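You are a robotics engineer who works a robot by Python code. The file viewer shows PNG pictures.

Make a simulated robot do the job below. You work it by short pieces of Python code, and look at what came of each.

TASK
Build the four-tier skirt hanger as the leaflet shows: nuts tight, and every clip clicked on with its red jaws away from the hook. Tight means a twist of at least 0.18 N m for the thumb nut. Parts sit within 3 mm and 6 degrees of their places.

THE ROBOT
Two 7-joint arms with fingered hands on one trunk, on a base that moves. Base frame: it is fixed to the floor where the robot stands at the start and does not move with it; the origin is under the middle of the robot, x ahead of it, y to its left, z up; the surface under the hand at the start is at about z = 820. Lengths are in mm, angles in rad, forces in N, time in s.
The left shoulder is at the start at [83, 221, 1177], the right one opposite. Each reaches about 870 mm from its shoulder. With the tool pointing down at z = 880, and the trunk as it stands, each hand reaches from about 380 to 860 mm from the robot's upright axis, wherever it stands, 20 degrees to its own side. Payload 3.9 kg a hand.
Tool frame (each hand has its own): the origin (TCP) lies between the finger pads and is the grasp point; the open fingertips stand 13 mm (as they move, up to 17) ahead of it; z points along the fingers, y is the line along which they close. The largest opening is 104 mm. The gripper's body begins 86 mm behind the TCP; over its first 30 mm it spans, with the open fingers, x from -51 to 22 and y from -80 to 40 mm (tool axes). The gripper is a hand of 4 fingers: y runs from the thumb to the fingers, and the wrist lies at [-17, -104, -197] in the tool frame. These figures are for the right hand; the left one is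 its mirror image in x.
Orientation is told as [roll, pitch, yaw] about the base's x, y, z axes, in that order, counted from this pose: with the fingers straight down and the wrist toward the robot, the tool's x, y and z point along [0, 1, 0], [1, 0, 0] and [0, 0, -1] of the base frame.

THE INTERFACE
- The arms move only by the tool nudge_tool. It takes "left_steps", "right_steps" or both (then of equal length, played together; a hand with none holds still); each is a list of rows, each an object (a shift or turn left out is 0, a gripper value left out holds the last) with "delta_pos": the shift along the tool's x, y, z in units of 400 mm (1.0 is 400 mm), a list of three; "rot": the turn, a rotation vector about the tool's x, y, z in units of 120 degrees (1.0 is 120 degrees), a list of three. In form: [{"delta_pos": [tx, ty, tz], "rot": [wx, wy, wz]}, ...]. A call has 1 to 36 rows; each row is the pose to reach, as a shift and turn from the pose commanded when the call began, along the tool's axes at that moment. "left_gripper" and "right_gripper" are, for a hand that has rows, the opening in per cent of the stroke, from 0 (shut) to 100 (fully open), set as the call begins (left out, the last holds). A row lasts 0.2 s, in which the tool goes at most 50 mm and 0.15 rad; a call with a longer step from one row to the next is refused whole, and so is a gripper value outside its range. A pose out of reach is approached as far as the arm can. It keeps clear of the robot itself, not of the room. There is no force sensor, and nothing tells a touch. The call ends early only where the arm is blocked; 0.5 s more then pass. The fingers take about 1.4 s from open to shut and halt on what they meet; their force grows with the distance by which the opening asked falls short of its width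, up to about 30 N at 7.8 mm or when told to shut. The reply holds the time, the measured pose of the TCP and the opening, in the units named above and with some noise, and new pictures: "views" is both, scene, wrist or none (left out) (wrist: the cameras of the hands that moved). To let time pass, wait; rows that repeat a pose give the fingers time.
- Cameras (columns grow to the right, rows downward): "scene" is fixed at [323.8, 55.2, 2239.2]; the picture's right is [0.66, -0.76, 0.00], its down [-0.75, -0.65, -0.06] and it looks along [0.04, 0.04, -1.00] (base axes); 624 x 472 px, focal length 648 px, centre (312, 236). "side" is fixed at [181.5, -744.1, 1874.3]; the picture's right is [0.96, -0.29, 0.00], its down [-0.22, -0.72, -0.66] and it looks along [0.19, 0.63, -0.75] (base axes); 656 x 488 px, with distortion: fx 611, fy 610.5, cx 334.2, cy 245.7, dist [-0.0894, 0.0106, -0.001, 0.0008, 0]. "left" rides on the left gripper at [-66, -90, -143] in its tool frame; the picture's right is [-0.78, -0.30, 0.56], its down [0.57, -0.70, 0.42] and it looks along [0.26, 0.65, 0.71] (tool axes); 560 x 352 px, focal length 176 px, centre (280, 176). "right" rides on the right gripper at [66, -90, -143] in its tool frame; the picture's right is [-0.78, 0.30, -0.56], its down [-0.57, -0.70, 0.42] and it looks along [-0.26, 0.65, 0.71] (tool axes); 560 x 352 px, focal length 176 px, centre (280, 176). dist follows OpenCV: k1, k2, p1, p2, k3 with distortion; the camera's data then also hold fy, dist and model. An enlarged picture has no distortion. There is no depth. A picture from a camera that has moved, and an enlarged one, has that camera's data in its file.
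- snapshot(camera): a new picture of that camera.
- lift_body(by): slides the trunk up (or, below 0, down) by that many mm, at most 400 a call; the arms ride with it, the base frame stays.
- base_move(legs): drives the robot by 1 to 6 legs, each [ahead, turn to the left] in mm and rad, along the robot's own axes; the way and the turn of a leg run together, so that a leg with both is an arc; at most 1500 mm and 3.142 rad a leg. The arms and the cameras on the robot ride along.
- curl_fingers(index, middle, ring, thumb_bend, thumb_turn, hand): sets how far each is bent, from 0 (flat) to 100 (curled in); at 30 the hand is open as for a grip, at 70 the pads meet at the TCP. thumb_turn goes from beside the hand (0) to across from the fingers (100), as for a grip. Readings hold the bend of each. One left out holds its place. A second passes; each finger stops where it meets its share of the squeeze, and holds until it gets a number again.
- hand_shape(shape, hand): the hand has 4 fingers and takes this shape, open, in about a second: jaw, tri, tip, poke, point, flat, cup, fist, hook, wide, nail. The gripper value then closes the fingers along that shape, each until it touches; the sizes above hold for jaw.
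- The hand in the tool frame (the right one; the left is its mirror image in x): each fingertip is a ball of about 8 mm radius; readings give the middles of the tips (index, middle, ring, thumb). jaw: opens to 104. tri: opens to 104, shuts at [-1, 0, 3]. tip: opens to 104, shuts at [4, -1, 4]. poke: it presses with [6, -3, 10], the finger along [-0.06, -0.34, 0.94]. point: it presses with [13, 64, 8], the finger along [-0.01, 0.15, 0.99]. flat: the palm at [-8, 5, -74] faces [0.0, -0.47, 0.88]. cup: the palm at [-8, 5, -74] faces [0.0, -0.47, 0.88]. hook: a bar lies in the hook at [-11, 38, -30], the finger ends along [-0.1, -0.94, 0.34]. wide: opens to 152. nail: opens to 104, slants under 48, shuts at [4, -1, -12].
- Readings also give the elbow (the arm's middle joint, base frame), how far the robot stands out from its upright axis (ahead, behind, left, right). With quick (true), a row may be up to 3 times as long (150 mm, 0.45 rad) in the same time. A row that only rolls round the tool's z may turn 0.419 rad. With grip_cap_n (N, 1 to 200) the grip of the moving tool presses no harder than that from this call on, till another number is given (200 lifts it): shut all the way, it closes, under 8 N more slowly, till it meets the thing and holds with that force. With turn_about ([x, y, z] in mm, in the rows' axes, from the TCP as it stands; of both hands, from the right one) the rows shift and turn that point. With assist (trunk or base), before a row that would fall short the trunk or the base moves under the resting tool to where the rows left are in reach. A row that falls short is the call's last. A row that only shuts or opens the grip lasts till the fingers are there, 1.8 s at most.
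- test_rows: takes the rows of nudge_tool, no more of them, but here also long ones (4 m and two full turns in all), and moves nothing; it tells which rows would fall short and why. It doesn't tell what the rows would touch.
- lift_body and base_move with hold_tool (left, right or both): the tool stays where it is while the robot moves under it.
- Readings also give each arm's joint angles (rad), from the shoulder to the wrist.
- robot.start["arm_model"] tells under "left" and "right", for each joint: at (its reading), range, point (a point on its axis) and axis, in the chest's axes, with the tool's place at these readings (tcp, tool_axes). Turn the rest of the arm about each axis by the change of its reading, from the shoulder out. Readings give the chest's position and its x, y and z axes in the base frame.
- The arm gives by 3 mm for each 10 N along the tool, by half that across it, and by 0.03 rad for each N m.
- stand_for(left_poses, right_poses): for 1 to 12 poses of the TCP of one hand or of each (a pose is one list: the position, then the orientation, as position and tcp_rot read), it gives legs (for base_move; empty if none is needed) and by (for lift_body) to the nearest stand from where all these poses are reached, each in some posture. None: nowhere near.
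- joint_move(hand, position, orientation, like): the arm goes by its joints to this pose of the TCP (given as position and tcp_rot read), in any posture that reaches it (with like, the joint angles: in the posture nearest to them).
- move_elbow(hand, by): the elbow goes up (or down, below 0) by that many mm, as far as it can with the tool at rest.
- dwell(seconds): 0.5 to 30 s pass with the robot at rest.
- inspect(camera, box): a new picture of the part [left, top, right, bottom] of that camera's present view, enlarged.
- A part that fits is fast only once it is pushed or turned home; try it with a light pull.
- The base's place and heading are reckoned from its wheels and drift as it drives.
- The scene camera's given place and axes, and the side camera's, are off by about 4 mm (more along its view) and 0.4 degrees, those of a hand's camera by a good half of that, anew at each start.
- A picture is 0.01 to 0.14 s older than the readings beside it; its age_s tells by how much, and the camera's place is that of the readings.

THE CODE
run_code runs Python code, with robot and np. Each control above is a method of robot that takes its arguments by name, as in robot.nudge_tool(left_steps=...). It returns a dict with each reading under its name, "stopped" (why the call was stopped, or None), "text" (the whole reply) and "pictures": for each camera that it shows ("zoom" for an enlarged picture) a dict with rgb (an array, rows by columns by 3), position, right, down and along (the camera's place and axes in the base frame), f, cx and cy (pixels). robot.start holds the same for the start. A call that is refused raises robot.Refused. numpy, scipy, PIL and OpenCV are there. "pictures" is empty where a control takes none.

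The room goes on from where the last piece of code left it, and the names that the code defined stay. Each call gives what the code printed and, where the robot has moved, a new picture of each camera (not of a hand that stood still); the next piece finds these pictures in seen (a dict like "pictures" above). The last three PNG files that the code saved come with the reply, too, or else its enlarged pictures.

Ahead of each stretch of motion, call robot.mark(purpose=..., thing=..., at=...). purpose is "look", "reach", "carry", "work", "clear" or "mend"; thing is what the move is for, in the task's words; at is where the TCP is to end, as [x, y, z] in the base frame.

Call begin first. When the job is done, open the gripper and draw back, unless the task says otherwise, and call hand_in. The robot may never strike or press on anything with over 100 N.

Request:
begin()

```text
The code runs in /workdir/runs/start0.
time: 0.0
left_position: [539.4, 252.5, 1119.6]
left_tcp_rot: [0.001, 0.0, 0.0]
left_opening: 103.6
left_shape: jaw
left_bend: [30.0, 30.0, 30.0, 30.0, 98.0]
left_fingertips: [[-11.4, 59.4, 2.6], [11.1, 59.9, 4.1], [35.8, 59.7, 0.6], [0.3, -59.7, 1.0]]
left_joint angles: [0.689, 1.265, -0.241, 2.234, 1.152, -1.634, 0.888]
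left_elbow: [213.7, 476.2, 1134.9]
right_position: [559.5, -154.7, 1078.0]
right_tcp_rot: [-0.001, -0.001, 0.0]
right_opening: 103.3
right_shape: jaw
right_bend: [30.0, 30.0, 30.0, 30.0, 98.0]
right_fingertips: [[11.8, 59.1, 3.0], [-11.4, 60.4, 3.7], [-34.9, 58.8, -0.4], [0.1, -60.1, 0.6]]
right_joint angles: [1.012, 1.126, -0.538, 1.887, -2.058, 1.573, -2.346]
right_elbow: [275.4, -439.5, 1155.0]
trunk travel left (down, up): [-625.0, 315.0]
robot x, y, heading: [-3.8, -1.4, -0.004]
stands out: [637.0, 235.0, 555.0, 518.0]
chest position: [-0.6, 0.7, 1172.7]
chest axes: [[1.0, 0.0, -0.0002], [0.0, 1.0, 0.0], [0.0002, 0.0, 1.0]]
at 0 s; pictures: scene, right, left, side
```

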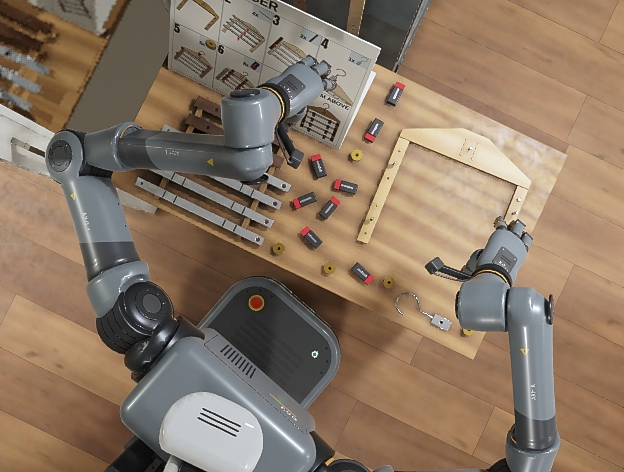

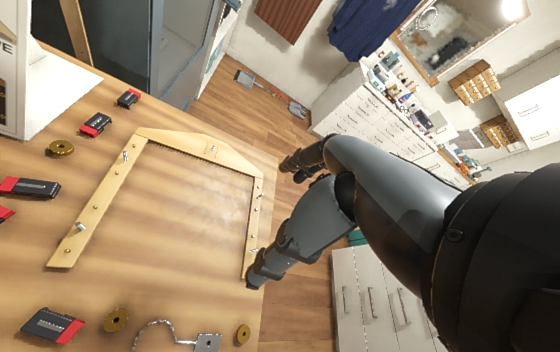

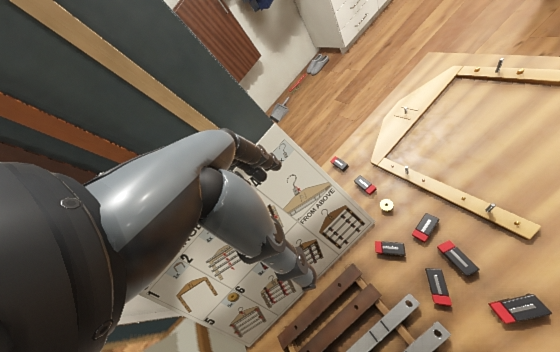

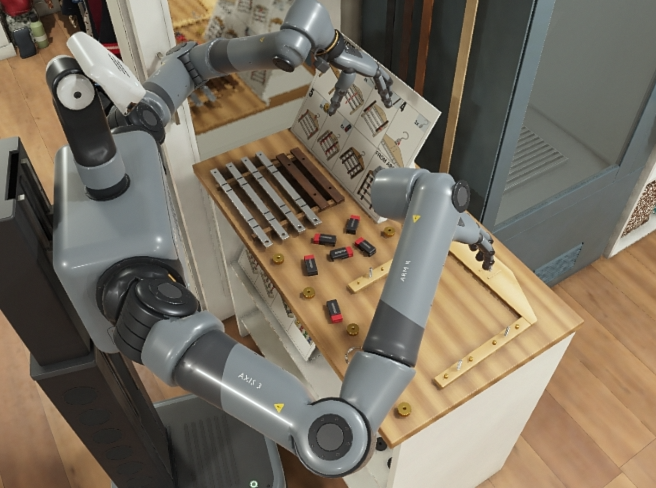

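```python
from PIL import Image
import cv2
print(robot.start.keys())
print(robot.start['arm_model'])
def save(p,name,scale=1):
    im=Image.fromarray(np.asarray(p['rgb']).astype(np.uint8))
    if scale!=1: im=im.resize((int(im.width*scale),int(im.height*scale)),Image.LANCZOS)
    im.save(name)
r=robot.inspect(camera='scene',box=[160,0,390,155])
print(r['text']); p=r['pictures']['zoom']; print({k:(v if k!='rgb' else v.shape) for k,v in p.items()})
save(p,'a.png')
r=robot.inspect(camera='left',box=[135,120,385,352]); save(r['pictures']['zoom'],'b.png')
r=robot.inspect(camera='side',box=[285,50,445,225]); save(r['pictures']['zoom'],'c.png')
```

```text
dict_keys(['stopped', 'text', 'time', 'left_position', 'left_tcp_rot', 'left_opening', 'left_shape', 'left_bend', 'left_fingertips', 'left_joint angles', 'left_elbow', 'right_position', 'right_tcp_rot', 'right_opening', 'right_shape', 'right_bend', 'right_fingertips', 'right_joint angles', 'right_elbow', 'trunk travel left (down, up)', 'robot x, y, heading', 'stands out', 'chest position', 'chest axes', 'pictures', 'arm_model'])
{'left': {'at': [0.68993, 1.26554, -0.24103, 2.23489, 1.15104, -1.6331, 0.88837], 'range': [[-1.15192, 2.96706], [-0.40143, 2.56563], [-2.56563, 2.56563], [0.03491, 2.51327], [-2.86234, 2.86234], [-2.00713, 2.00713], [-3.00197, 3.00197]], 'point': [[69.8, 153.5, 0.1], [82.9, 221.6, 4.6], [114.3, 301.0, -10.7], [213.6, 478.3, -34.3], [288.9, 410.4, 15.7], [434.8, 269.6, 143.7], [467.9, 269.6, 99.8]], 'axis': [[0.0001, -0.9553, -0.2955], [0.7712, -0.1881, 0.6081], [-0.3622, -0.9153, 0.1762], [0.3243, -0.301, -0.8968], [-0.465, 0.7749, -0.4282], [-0.6201, -0.6302, -0.4671], [-0.6017, 0.0, 0.7987]], 'slides': [False, False, False, False, False, False, False], 'tcp': [539.2, 252.8, -52.8], 'tool_axes': [[0.0005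, 1.0, 0.0004], [1.0, -0.0005, -0.0002], [-0.0002, 0.0004, -1.0]]}, 'right': {'at': [1.01281, 1.12556, -0.53756, 1.8867, -2.05862, 1.57254, -2.34502], 'range': [[-1.15192, 2.96706], [-0.40143, 2.56563], [-2.56563, 2.56563], [0.03491, 2.51327], [-2.86234, 2.86234], [-2.00713, 2.00713], [-3.00197, 3.00197]], 'point': [[69.8, -153.6, 0.1], [87.2, -220.2, 9.3], [137.1, -290.3, -1.6], [276.6, -439.4, -15.0], [360.8, -379.8, 31.2], [454.7, -171.0, 102.6], [487.8, -171.0, 58.7]], 'axis': [[-0.0001, -0.9553, 0.2955], [-0.5294, -0.2507, -0.8105], [0.5753, -0.8082, -0.1258], [-0.2646, -0.3294, 0.9064], [0.557, 0.7151, 0.4224], [-0.5715, 0.699, -0.4299], [0.6017, 0.0007, -0.7987]], 'slides': [False, False, False, False, False, False, False], 'tcp': [559.1, -154.1, -93.9], 'tool_axes': [[-0.0005, 1.0, 0.0005], [1.0, 0.0005, -0.0001], [-0.0001, 0.0005, -1.0]]}}
2.71 times; it has an f, cx and cy of its own
{'position': array([ 323.8,   55.2, 2239.2]), 'right': array([ 0.6558, -0.755 ,  0.    ]), 'down': array([-0.7537, -0.6546, -0.0581]), 'along': array([ 0.0439,  0.0381, -0.9983]), 'f': 1759.2, 'cx': 412.4, 'cy': 640.3, 'age_s': 0.078, 'rgb': (472, 624, 3)}
at 0 s; pictures: a.png, b.png, c.png
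```

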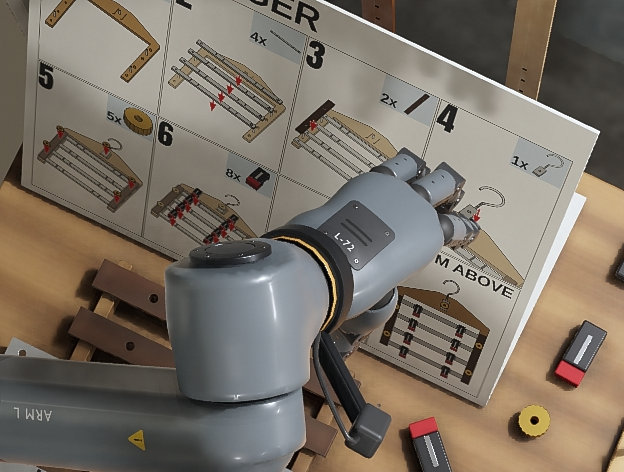

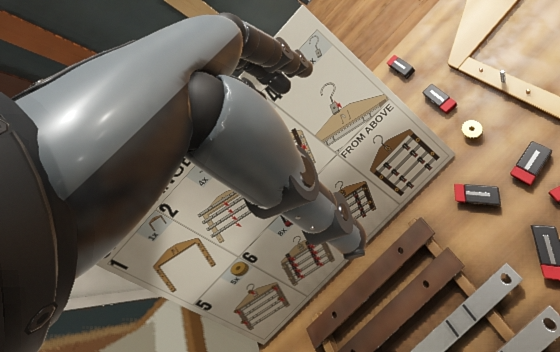

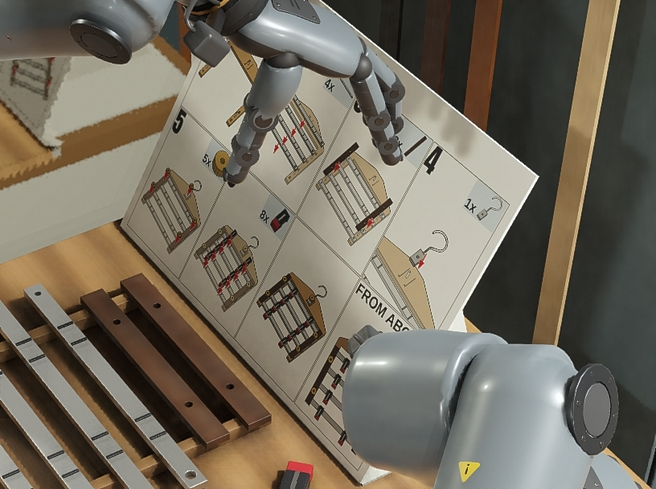

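```python
def Z(cam,box):
    r=robot.inspect(camera=cam,box=[int(round(b)) for b in box]); return r['pictures']['zoom']
def tile(ps,name,cols=2):
    ims=[np.asarray(p['rgb'] if isinstance(p,dict) else p).astype(np.uint8) for p in ps]
    H=max(i.shape[0] for i in ims); W=max(i.shape[1] for i in ims)
    rows=(len(ims)+cols-1)//cols
    out=np.zeros((H*rows,W*cols,3),np.uint8)
    for k,i in enumerate(ims):
        out[(k//cols)*H:(k//cols)*H+i.shape[0],(k%cols)*W:(k%cols)*W+i.shape[1]]=i
    Image.fromarray(out).save(name)
tile([Z('scene',[170,0,270,70]),Z('scene',[205,45,305,120]),Z('scene',[250,20,350,95]),Z('scene',[285,85,365,155])],'a.png')
tile([Z('side',[290,110,370,180]),Z('side',[330,125,410,195]),Z('side',[350,80,440,150]),Z('side',[370,115,450,185])],'b.png')
tile([Z('left',[280,140,380,210]),Z('left',[290,200,380,260]),Z('left',[190,230,290,300]),Z('left',[220,275,320,345])],'c.png')
```

```text
at 0 s; pictures: a.png, b.png, c.png
```

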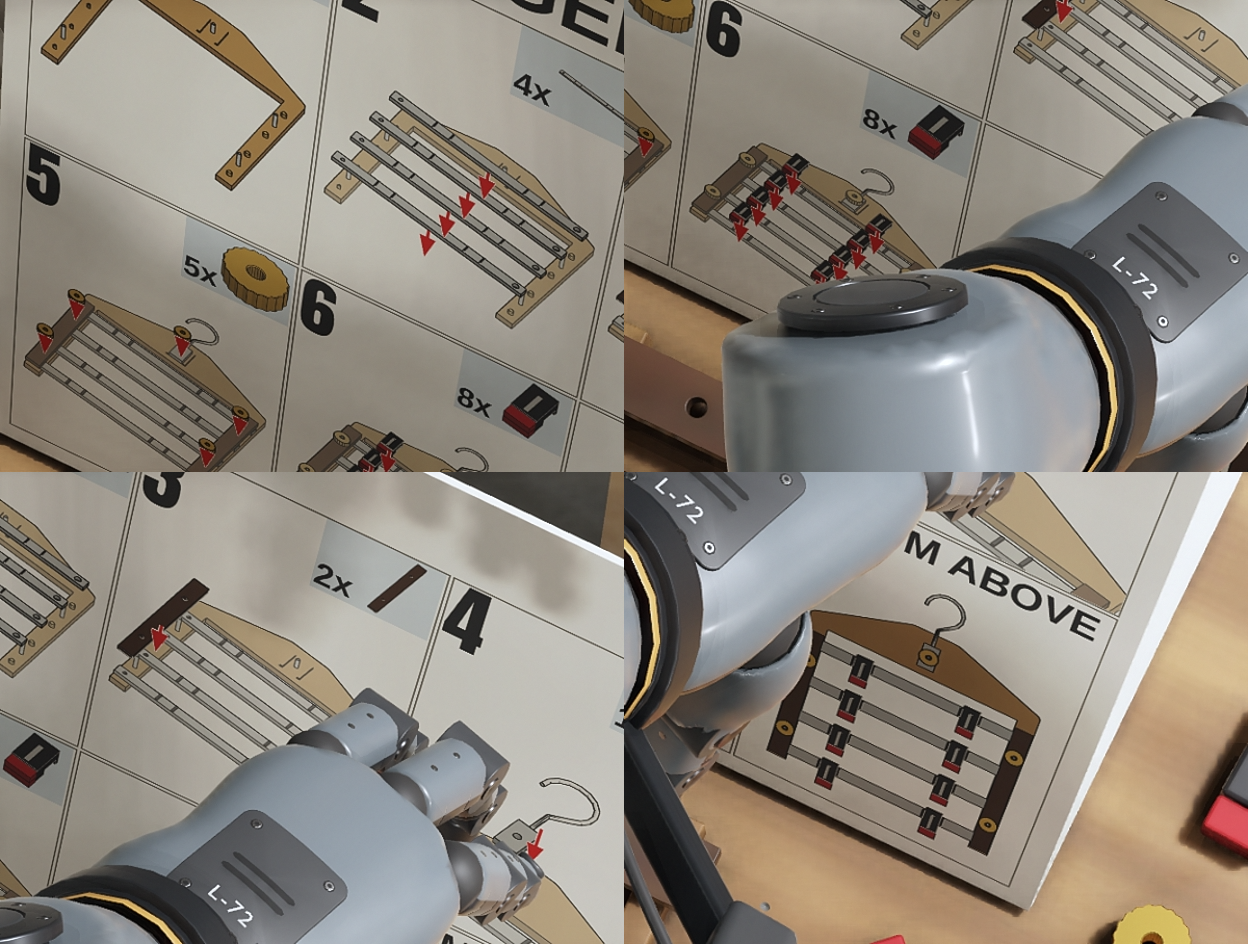

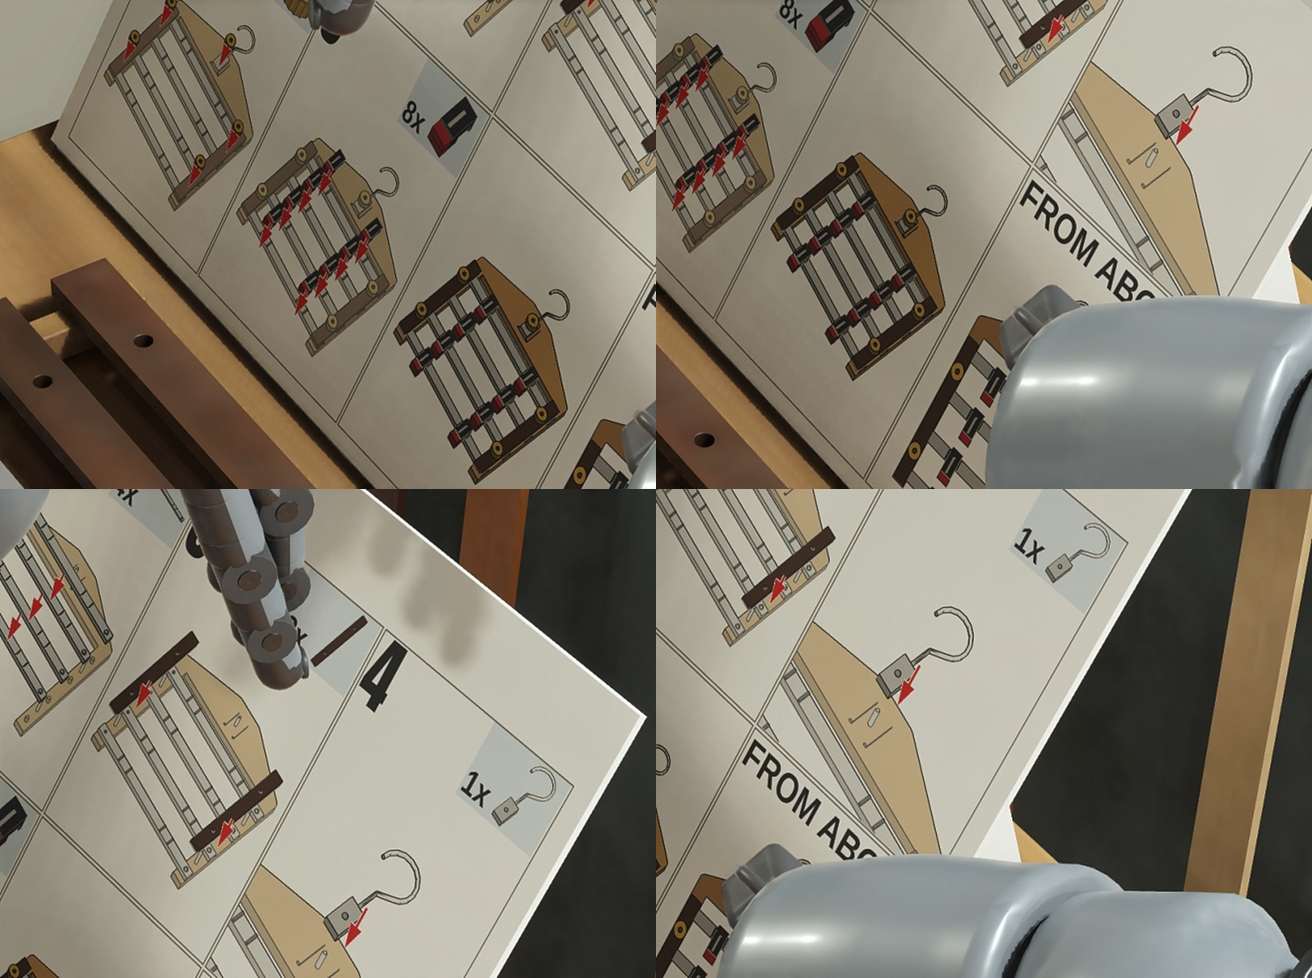

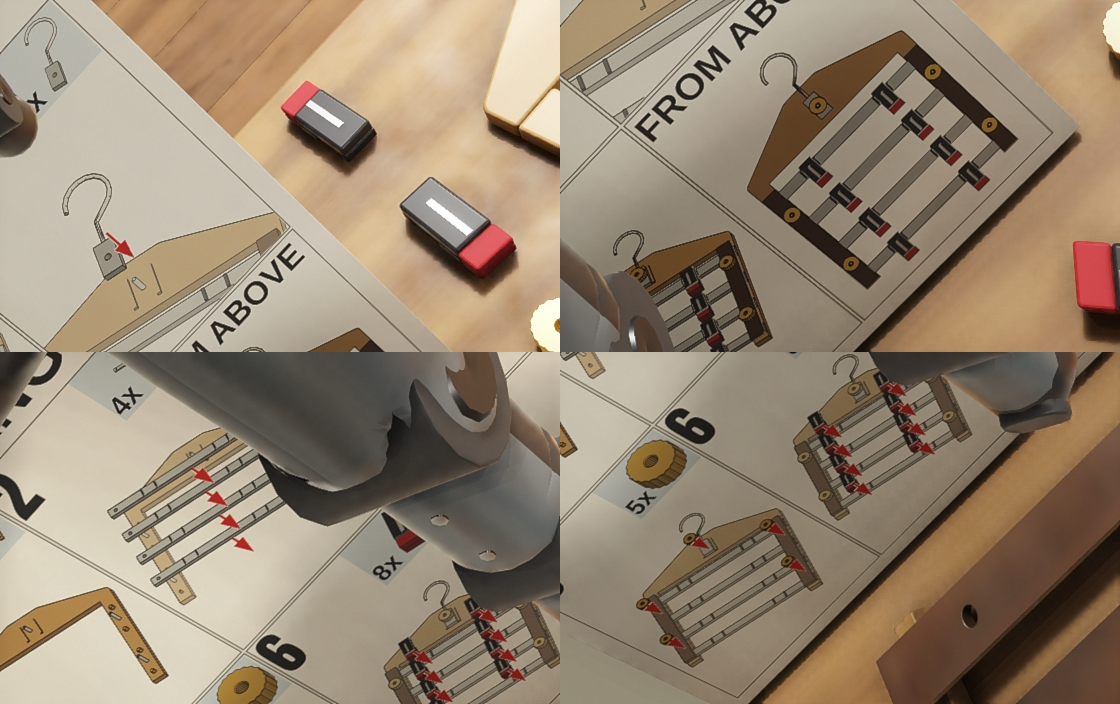

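```python
tile([Z('scene',[340,170,444,249]),Z('scene',[390,115,494,194]),Z('scene',[450,125,554,204]),Z('scene',[385,270,489,349])],'a.png')
tile([Z('scene',[125,140,229,219]),Z('scene',[205,175,309,254]),Z('scene',[280,140,384,219]),Z('scene',[280,215,384,294])],'b.png')
tile([Z('side',[195,140,304,221]),Z('side',[245,175,354,256]),Z('side',[340,235,449,316]),Z('side',[425,300,534,381])],'c.png')
```

```text
at 0 s; pictures: a.png, b.png, c.png
```

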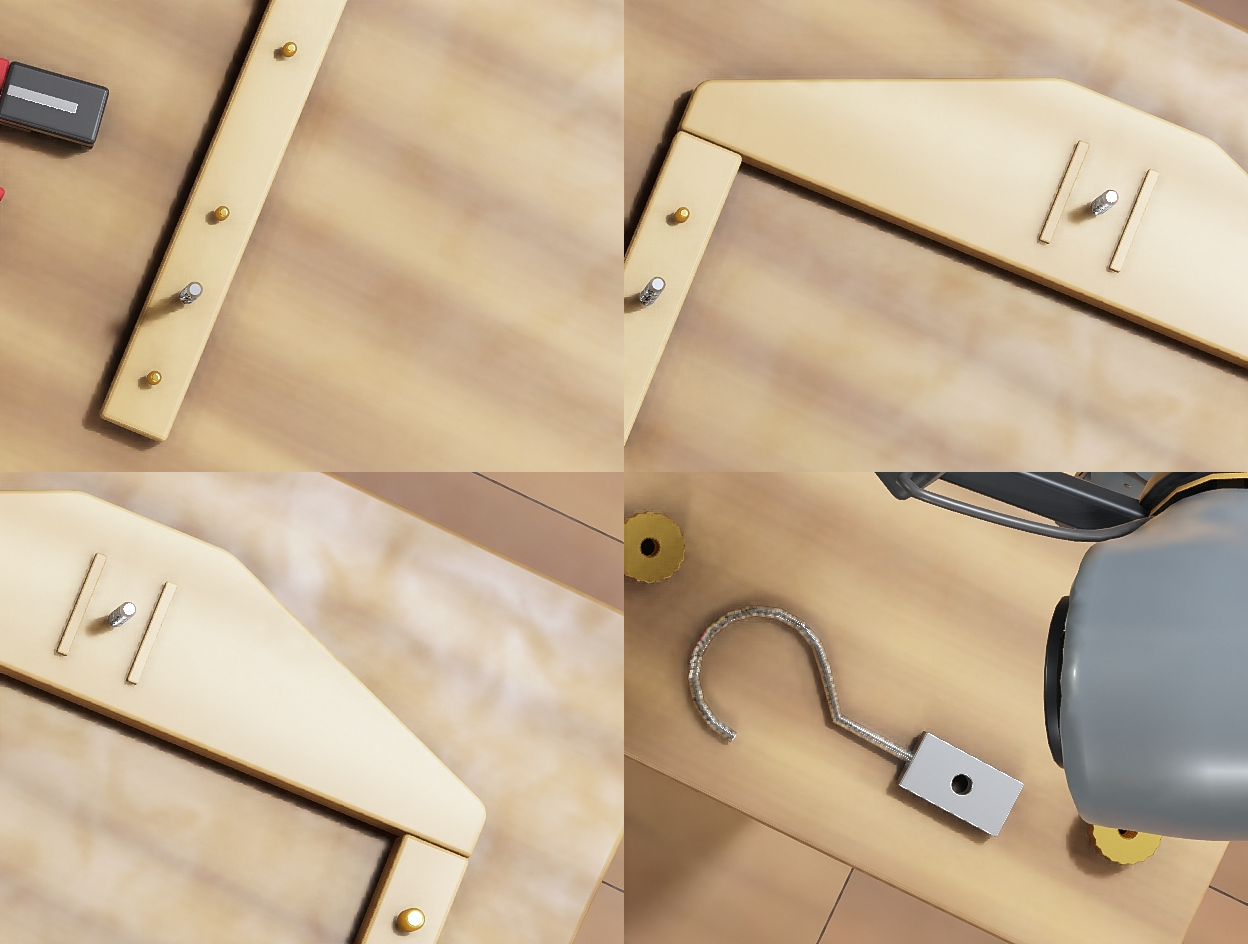

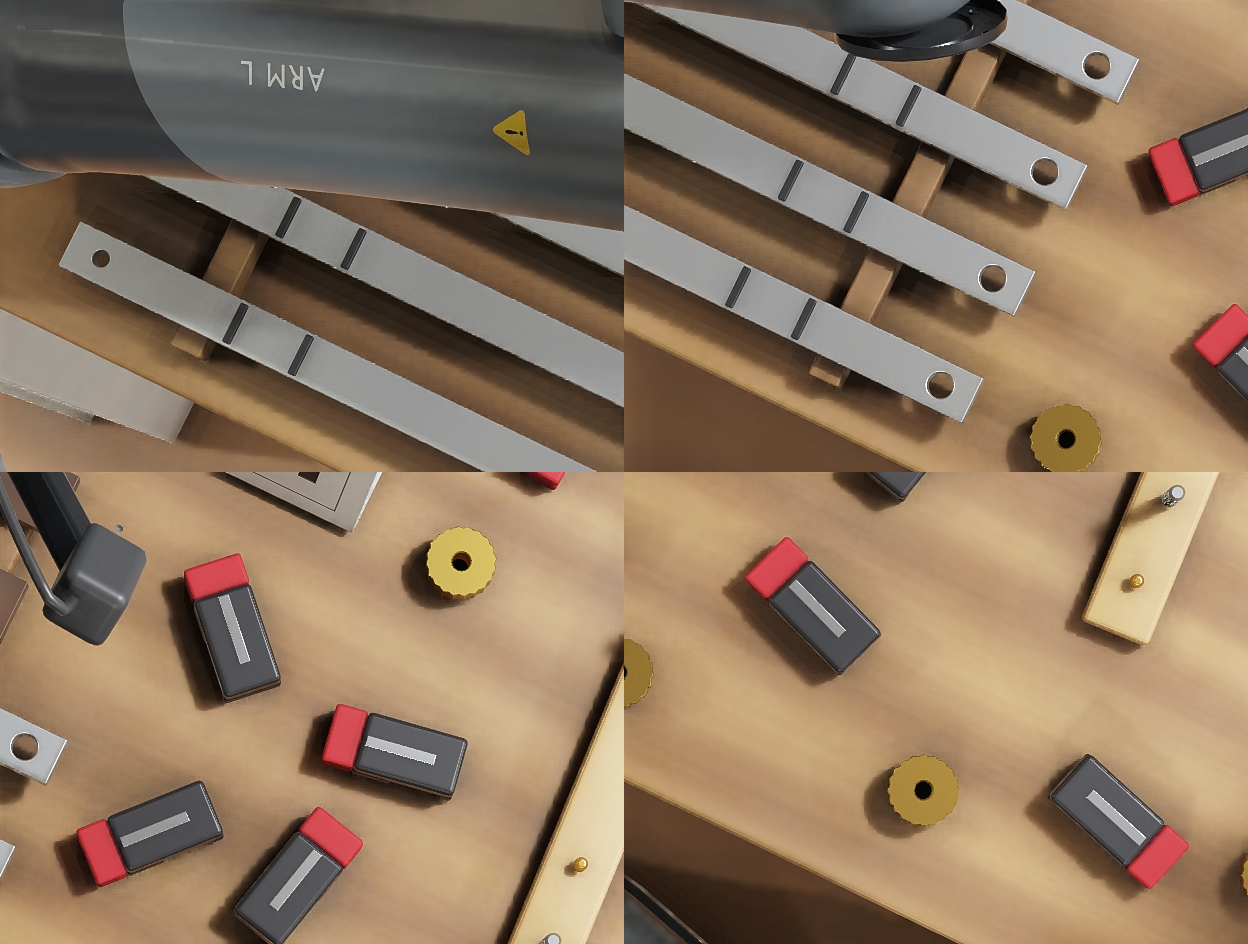

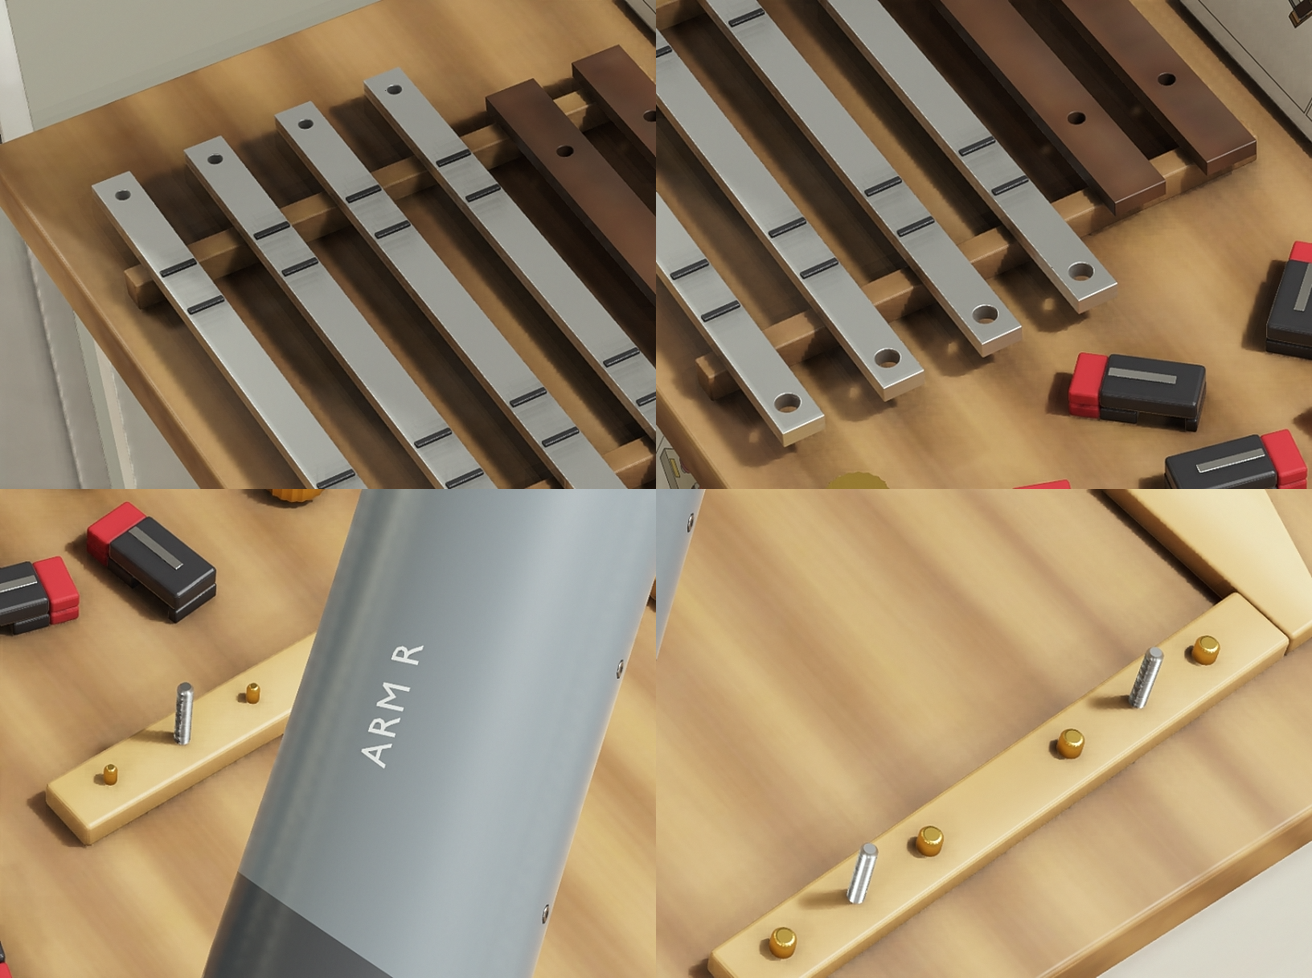

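```python
from scipy.spatial.transform import Rotation as Rot
from scipy.optimize import least_squares
np.set_printoptions(precision=2,suppress=True,linewidth=160)
def ray(p,u,v):
    d=np.array(p['along'])+np.array(p['right'])*(u-p['cx'])/p['f']+np.array(p['down'])*(v-p['cy'])/p['f']
    return np.array(p['position'],float),d/np.linalg.norm(d)
def onz(p,u,v,z):
    o,d=ray(p,u,v); return o+d*(z-o[2])/d[2]
def proj(p,X):
    X=np.asarray(X,float); q=X-np.array(p['position'])
    M=np.array([p['right'],p['down'],p['along']],float).T
    c=q@np.linalg.inv(M).T
    return np.stack([p['cx']+p['f']*c[...,0]/c[...,2],p['cy']+p['f']*c[...,1]/c[...,2]],-1)
def tri(rays):
    A=np.zeros((3,3));b=np.zeros(3)
    for o,d in rays:
        M=np.eye(3)-np.outer(d,d);A+=M;b+=M@o
    X=np.linalg.solve(A,b)
    return X,[float(np.linalg.norm(np.cross(X-o,d))) for o,d in rays]
S=[Z('scene',b) for b in ([340,170,444,249],[390,115,494,194],[450,125,554,204],[385,270,489,349],[125,140,229,219],[205,175,309,254],[280,140,384,219],[280,215,384,294])]
D=[Z('side',b) for b in ([195,140,304,221],[245,175,354,256],[340,235,449,316],[425,300,534,381])]
for p in S[:2]+D[:2]: print({k:(v if k!='rgb' else v.shape) for k,v in p.items()})
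print('stud LB top',tri([ray(S[0],195,289),ray(D[2],185,687-489)]))
print('pin L4',tri([ray(S[0],154,377),ray(D[2],111,767-489)]))
print('pin L3',tri([ray(S[0],222,212),ray(D[2],253,686-489)]))
print('pin R1',tri([ray(S[2],414,917-472),ray(D[3],1207-656,645-489)]))
print('rail1 big',tri([ray(S[5],940-624,385),ray(D[1],788-656,403)]))
print('rail2 big',tri([ray(S[5],992-624,278),ray(D[1],887-656,358)]))
print('rail3 big',tri([ray(S[5],1044-624,171),ray(D[1],985-656,314)]))
print('rail4 big',tri([ray(S[5],1096-624,65),ray(D[1],1080-656,271)]))
print('rail1 small',tri([ray(S[4],101,258),ray(D[0],123,195)]))
tile([Z('right',[30,190,130,280]),Z('right',[90,110,230,190]),Z('right',[190,140,290,210]),Z('right',[210,200,300,290]),Z('right',[0,285,130,352]),Z('right',[125,295,265,352])],'a.png')
tile([Z('left',[360,90,460,180]),Z('left',[440,40,560,110]),Z('left',[450,180,550,250]),Z('left',[370,200,490,280]),Z('left',[460,280,560,340]),Z('left',[370,280,470,352])],'b.png')
```

```text
{'position': array([ 323.8,   55.2, 2239.2]), 'right': array([ 0.66, -0.76,  0.  ]), 'down': array([-0.75, -0.65, -0.06]), 'along': array([ 0.04,  0.04, -1.  ]), 'f': 3874.0, 'cx': -166.0, 'cy': 394.3, 'age_s': 0.078, 'rgb': (472, 624, 3)}
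{'position': array([ 323.8,   55.2, 2239.2]), 'right': array([ 0.66, -0.76,  0.  ]), 'down': array([-0.75, -0.65, -0.06]), 'along': array([ 0.04,  0.04, -1.  ]), 'f': 3874.0, 'cx': -464.7, 'cy': 722.9, 'age_s': 0.078, 'rgb': (472, 624, 3)}
{'position': array([ 181.5, -744.1, 1874.3]), 'right': array([ 0.96, -0.29,  0.  ]), 'down': array([-0.22, -0.72, -0.66]), 'along': array([ 0.19,  0.63, -0.75]), 'f': 3641.8, 'cx': 836.0, 'cy': 635.3, 'age_s': 0.068, 'rgb': (489, 656, 3)}
{'position': array([ 181.5, -744.1, 1874.3]), 'right': array([ 0.96, -0.29,  0.  ]), 'down': array([-0.22, -0.72, -0.66]), 'along': array([ 0.19,  0.63, -0.75]), 'f': 3664.8, 'cx': 536.8, 'cy': 426.1, 'age_s': 0.068, 'rgb': (489, 656, 3)}
stud LB top (array([500.78,  34.51, 852.38]), [2.415667615057698, 2.415667615057894])
pin L4 (array([469.7 ,  24.44, 829.57]), [2.684829177828099, 2.6848291778280937])
pin L3 (array([531.83,  45.04, 829.51]), [2.6947862424864257, 2.6947862424864475])
pin R1 (array([ 746.42, -181.64,  827.04]), [2.858996172143761, 2.8589961721437116])
rail1 big (array([304.96, 192.71, 832.39]), [2.3795211651067314, 2.379521165106865])
rail2 big (array([346.68, 204.11, 832.53]), [2.3401126442314597, 2.3401126442315174])
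rail3 big (array([388.68, 215.54, 832.5 ]), [2.4543944937659132, 2.4543944937658497])
rail4 big (array([430.39, 226.76, 832.75]), [2.435883345478633, 2.43588334547861])
rail1 small (array([231.42, 464.84, 833.15]), [2.394822579851343, 2.3948225798514144])
at 0 s; pictures: a.png, b.png
```

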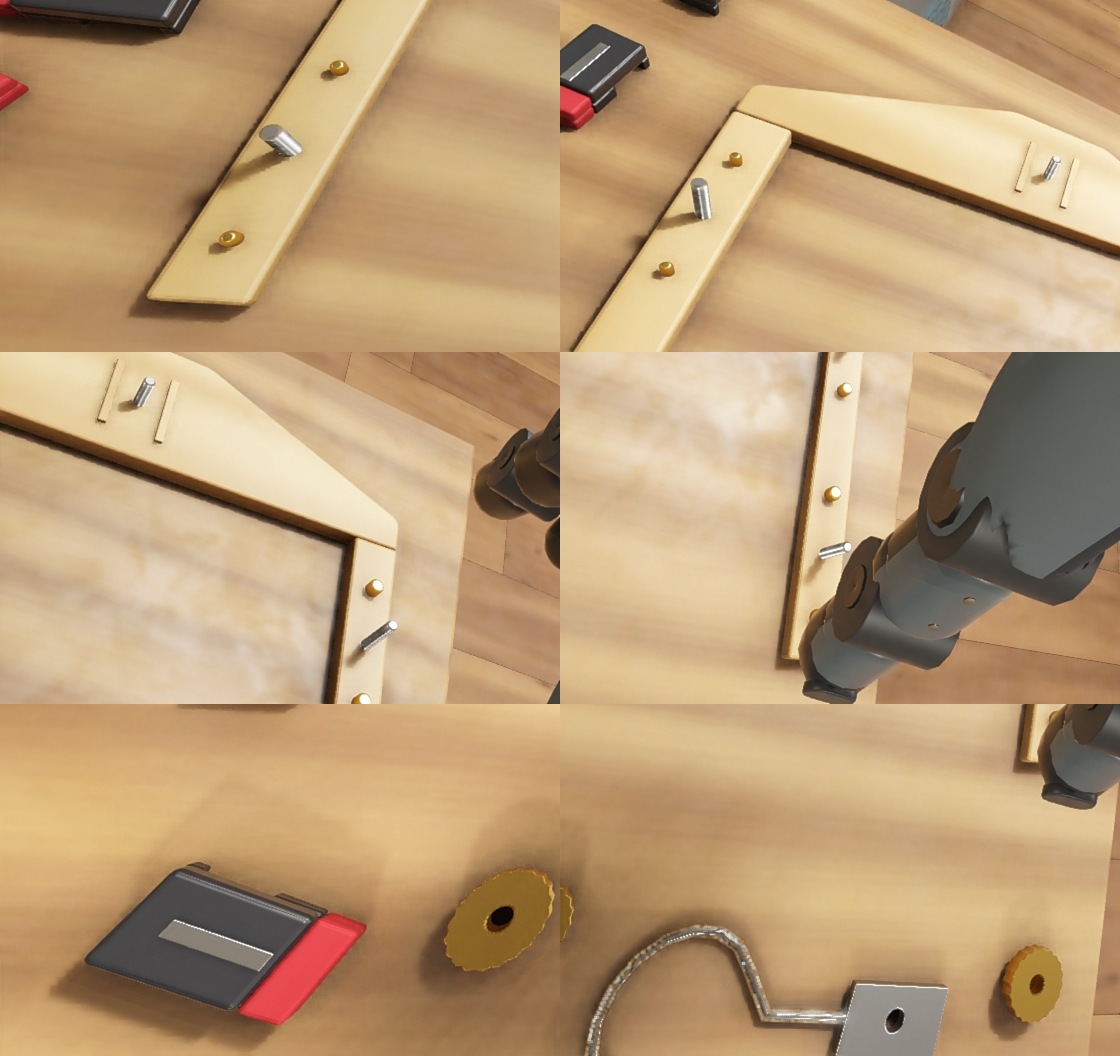

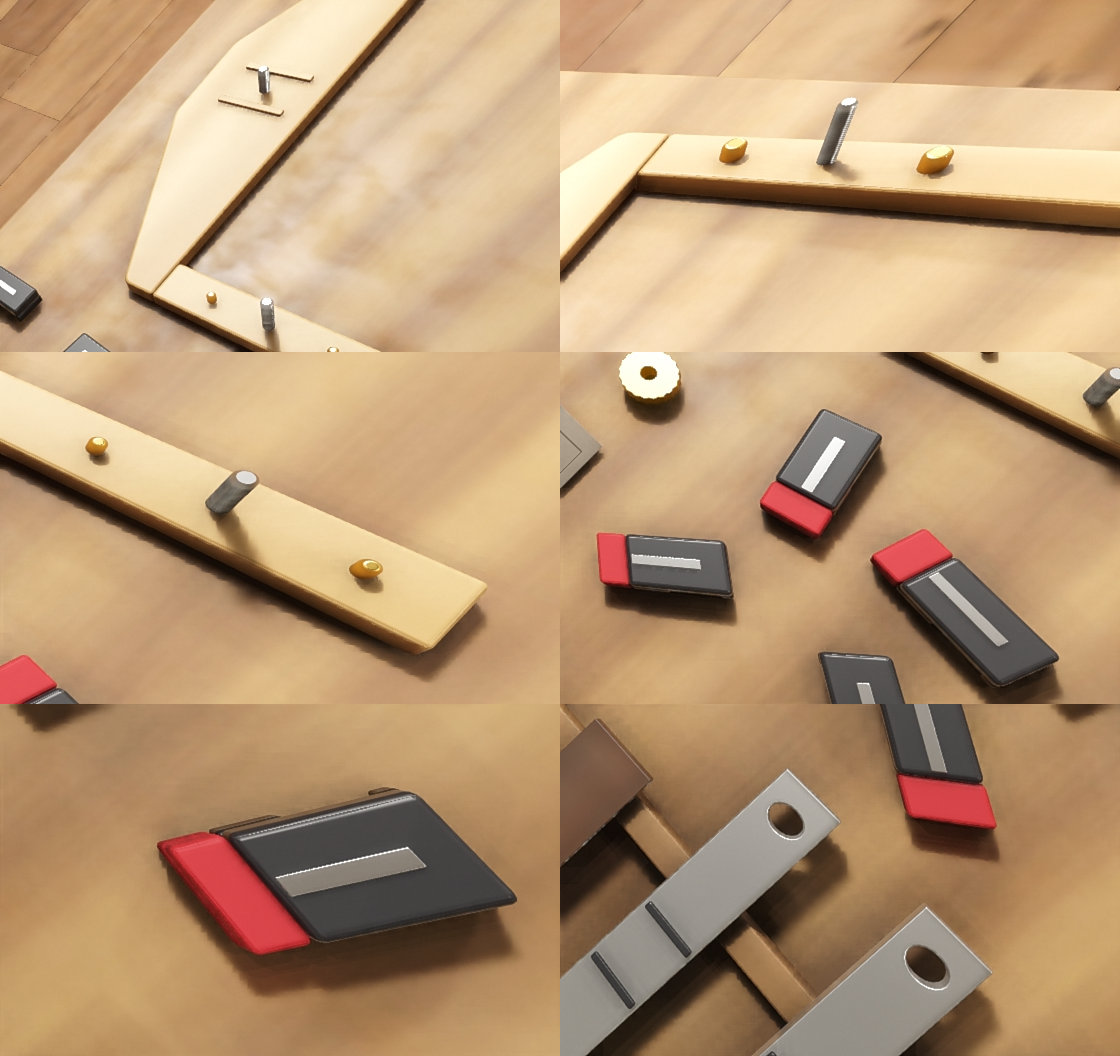

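```python
import time
src='''
from PIL import Image, ImageDraw
import cv2, numpy as np
from scipy.spatial.transform import Rotation as Rot
from scipy.optimize import least_squares
from scipy import ndimage as ndi
SIZE={'scene':(624,472),'side':(656,488),'left':(560,352),'right':(560,352)}
CORR={k:np.zeros(6) for k in SIZE}   # in camera axes: shift (mm), rotvec
def camRt(p,cam,c=None):
    M=np.array([p['right'],p['down'],p['along']],float).T
    U,_,Vt=np.linalg.svd(M); M=U@Vt
    if c is None: c=CORR[cam]
    return M@Rot.from_rotvec(c[3:]).as_matrix(), np.array(p['position'],float)+M@c[:3]
def P(p,X):
    R,t=camRt(p,p['cam']); c=(np.asarray(X,float)-t)@R
    return np.stack([p['cx']+p['f']*c[...,0]/c[...,2],p['cy']+p['f']*c[...,1]/c[...,2]],-1)
def RAY(p,u,v):
    R,t=camRt(p,p['cam']); d=R@np.array([(u-p['cx'])/p['f'],(v-p['cy'])/p['f'],1.0])
    return t,d/np.linalg.norm(d)
def ONZ(p,u,v,z):
    o,d=RAY(p,u,v); return o+d*(z-o[2])/d[2]
def Z(cam,box):
    r=robot.inspect(camera=cam,box=[int(round(b)) for b in box]); p=r['pictures']['zoom']; p['cam']=cam; return p
def snap(cam):
    r=robot.snapshot(camera=cam); p=r['pictures'][cam]; p['cam']=cam; return p
def basepx(p0,X):
    R,t=camRt(p0,p0['cam']); c=(np.asarray(X,float)-t)@R
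    x,y=c[0]/c[2],c[1]/c[2]
    if p0['cam']=='side':
        r2=x*x+y*y; k=1-0.0894*r2+0.0106*r2*r2; x,y=x*k,y*k
    return np.array([p0['cx']+p0['f']*x,p0['cy']+p0['f']*y]),c[2]
def ZAT(p0,X,k=6):
    cam=p0['cam']; W,H=SIZE[cam]; (u,v),dep=basepx(p0,X)
    if dep<5 or u<-3 or v<-3 or u>W+3 or v>H+3: return None
    w,h=W/k,H/k
    l=min(max(u-w/2,0),W-w); t=min(max(v-h/2,0),H-h)
    return Z(cam,[l,t,l+w,t+h])
def ortho(p,X,half,res=0.1,ex=(0,-1,0),ey=(-1,0,0)):
    hx,hy=(half,half) if np.isscalar(half) else half
    nx,ny=int(round(hx/res)),int(round(hy/res))
    a,b=np.meshgrid(np.arange(-nx,nx+1)*res,np.arange(-ny,ny+1)*res)
    W=np.asarray(X,float)+a[...,None]*np.array(ex,float)+b[...,None]*np.array(ey,float)
    uv=(P(p,W)-PIXOFF).astype(np.float32)
    return cv2.remap(np.asarray(p['rgb']).astype(np.uint8),uv[...,0],uv[...,1],cv2.INTER_CUBIC)
PIXOFF=0.5
def fitcircle(img,r0,res=0.1,search=4.0,dr=0.5,c0=(0,0)):
    g=img.astype(np.float32); g=cv2.GaussianBlur(g,(0,0),max(0.15/res,0.8))
    gx=cv2.Sobel(g,cv2.CV_32F,1,0,ksize=3); gy=cv2.Sobel(g,cv2.CV_32F,0,1,ksize=3)
    cy,cx=(img.shape[0]-1)/2,(img.shape[1]-1)/2
    th=np.linspace(0,2*np.pi,48,endpoint=False); C,Sn=np.cos(th),np.sin(th)
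    def score(ox,oy,r):
        xs=(cx+ox[:,None]/res+r/res*C).astype(np.float32); ys=(cy+oy[:,None]/res+r/res*Sn).astype(np.float32)
        a=cv2.remap(gx,xs,ys,cv2.INTER_LINEAR); b=cv2.remap(gy,xs,ys,cv2.INTER_LINEAR)
        m=np.linalg.norm(a*C[None,:,None]+b*Sn[None,:,None],axis=2)
        return np.sqrt(m).mean(1)
    best=(-1,0,0,0)
    gr=np.arange(-search,search+1e-6,0.2); ox,oy=[q.ravel() for q in np.meshgrid(gr+c0[0],gr+c0[1])]
    for r in np.arange(r0-dr,r0+dr+1e-6,0.125):
        s=score(ox,oy,r); i=s.argmax()
        if s[i]>best[0]: best=(s[i],ox[i],oy[i],r)
    gr=np.arange(-.24,.241,0.04); ox,oy=[q.ravel() for q in np.meshgrid(gr+best[1],gr+best[2])]
    for r in (best[3]+np.arange(-.1,.101,.05) if dr>0 else [r0]):
        s=score(ox,oy,r); i=s.argmax()
        if s[i]>best[0]: best=(s[i],ox[i],oy[i],r)
    return best
def circ(p0,X,r0,name='',search=4.0,dr=0.4,half=None,c0=(0,0),p=None):
    if p is None: p=ZAT(p0,X)
    if p is None: return None
    half=half or 12; res=half/100
    im=ortho(p,X,half,res); s,ox,oy,r=fitcircle(im,r0,res,search,dr,c0)
    Y=np.asarray(X,float)+np.array([-oy,-ox,0]); uv=P(p,Y)
    v=im.copy(); c=(int(round((100+ox/res)*16)),int(round((100+oy/res)*16)))
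    cv2.circle(v,c,int(r/res*16),(0,255,0),1,cv2.LINE_AA,4); cv2.drawMarker(v,(100,100),(255,0,255),cv2.MARKER_CROSS,7,1)
    cv2.putText(v,'%s %s r%.2f'%(name,p['cam'],r),(2,12),0,0.42,(0,0,255),1,cv2.LINE_AA)
    return dict(name=name,cam=p['cam'],pose={k:p[k] for k in('position','right','down','along')},n=np.array([(uv[0]-p['cx'])/p['f'],(uv[1]-p['cy'])/p['f']]),f=p['f'],Y=Y,r=r,s=s,im=v)
'''
open('lib1.py','w').write(src); exec(src)
B0={c:snap(c) for c in SIZE}
for c in SIZE: print(c,{k:v for k,v in B0[c].items() if k!='rgb'})
print(robot.snapshot(camera='left')['text'])
a=np.radians(18.35); eu=np.array([np.cos(a),np.sin(a),0]); ev=np.array([-np.sin(a),np.cos(a),0]); ez=np.array([0,0,1.])
L4=np.array([469.7,24.4,829.5])
PT={}
for i in range(4):
    PT['L%d'%(4-i)]=L4+eu*65.4*i
    PT['R%d'%(4-i)]=L4+eu*65.4*i-ev*282
PT['LB']=L4+eu*32.7+ez*22.5; PT['LA']=L4+eu*163.5+ez*22.5
PT['RB']=PT['LB']-ev*282; PT['RA']=PT['LA']-ev*282
PT['H']=onz(S[1],1112-624,196,840)
print(PT)
ims=[]
for n in ['L4','LB','L3','L2','LA','L1','H','R1','RA','R2','R3','RB','R4']:
    for c in SIZE:
        p=ZAT(B0[c],PT[n])
        im=ortho(p,PT[n],16,0.2) if p is not None else np.zeros((161,161,3),np.uint8)
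        cv2.putText(im,n+' '+c,(2,12),0,0.42,(0,0,255),1,cv2.LINE_AA); cv2.drawMarker(im,(80,80),(255,0,255),cv2.MARKER_CROSS,7,1)
        ims.append(im)
tile(ims,'a.png',8)
```

```text
scene {'position': array([ 323.8,   55.2, 2239.2]), 'right': array([ 0.66, -0.76,  0.  ]), 'down': array([-0.75, -0.65, -0.06]), 'along': array([ 0.04,  0.04, -1.  ]), 'f': 648.4, 'cx': 312.0, 'cy': 236.0, 'age_s': 0.078, 'cam': 'scene'}
side {'position': array([ 181.5, -744.1, 1874.3]), 'right': array([ 0.96, -0.29,  0.  ]), 'down': array([-0.22, -0.72, -0.66]), 'along': array([ 0.19,  0.63, -0.75]), 'f': 611.0, 'cx': 334.2, 'cy': 245.7, 'fy': 610.5, 'dist': array([-0.09,  0.01, -0.  ,  0.  ,  0.  ]), 'model': 'radial', 'age_s': 0.068, 'cam': 'side'}
left {'position': array([ 450.1,  187. , 1262. ]), 'right': array([-0.3 , -0.78, -0.56]), 'down': array([-0.7 ,  0.57, -0.42]), 'along': array([ 0.65,  0.26, -0.71]), 'f': 176.0, 'cx': 280.0, 'cy': 176.0, 'age_s': 0.085, 'cam': 'left'}
right {'position': array([ 470.4,  -87.8, 1220.5]), 'right': array([ 0.3 , -0.78,  0.56]), 'down': array([-0.7 , -0.57, -0.42]), 'along': array([ 0.65, -0.26, -0.71]), 'f': 176.0, 'cx': 280.0, 'cy': 176.0, 'age_s': 0.066, 'cam': 'right'}
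taken
{'L4': array([469.7,  24.4, 829.5]), 'R4': array([ 558.48, -243.26,  829.5 ]), 'L3': array([531.77,  44.99, 829.5 ]), 'R3': array([ 620.55, -222.67,  829.5 ]), 'L2': array([593.85,  65.58, 829.5 ]), 'R2': array([ 682.63, -202.08,  829.5 ]), 'L1': array([655.92,  86.17, 829.5 ]), 'R1': array([ 744.7 , -181.49,  829.5 ]), 'LB': array([500.74,  34.69, 852.  ]), 'LA': array([624.89,  75.87, 852.  ]), 'RB': array([ 589.52, -232.97,  852.  ]), 'RA': array([ 713.67, -191.79,  852.  ]), 'H': array([758.49, -27.5 , 840.  ])}
at 0 s; pictures: a.png
```

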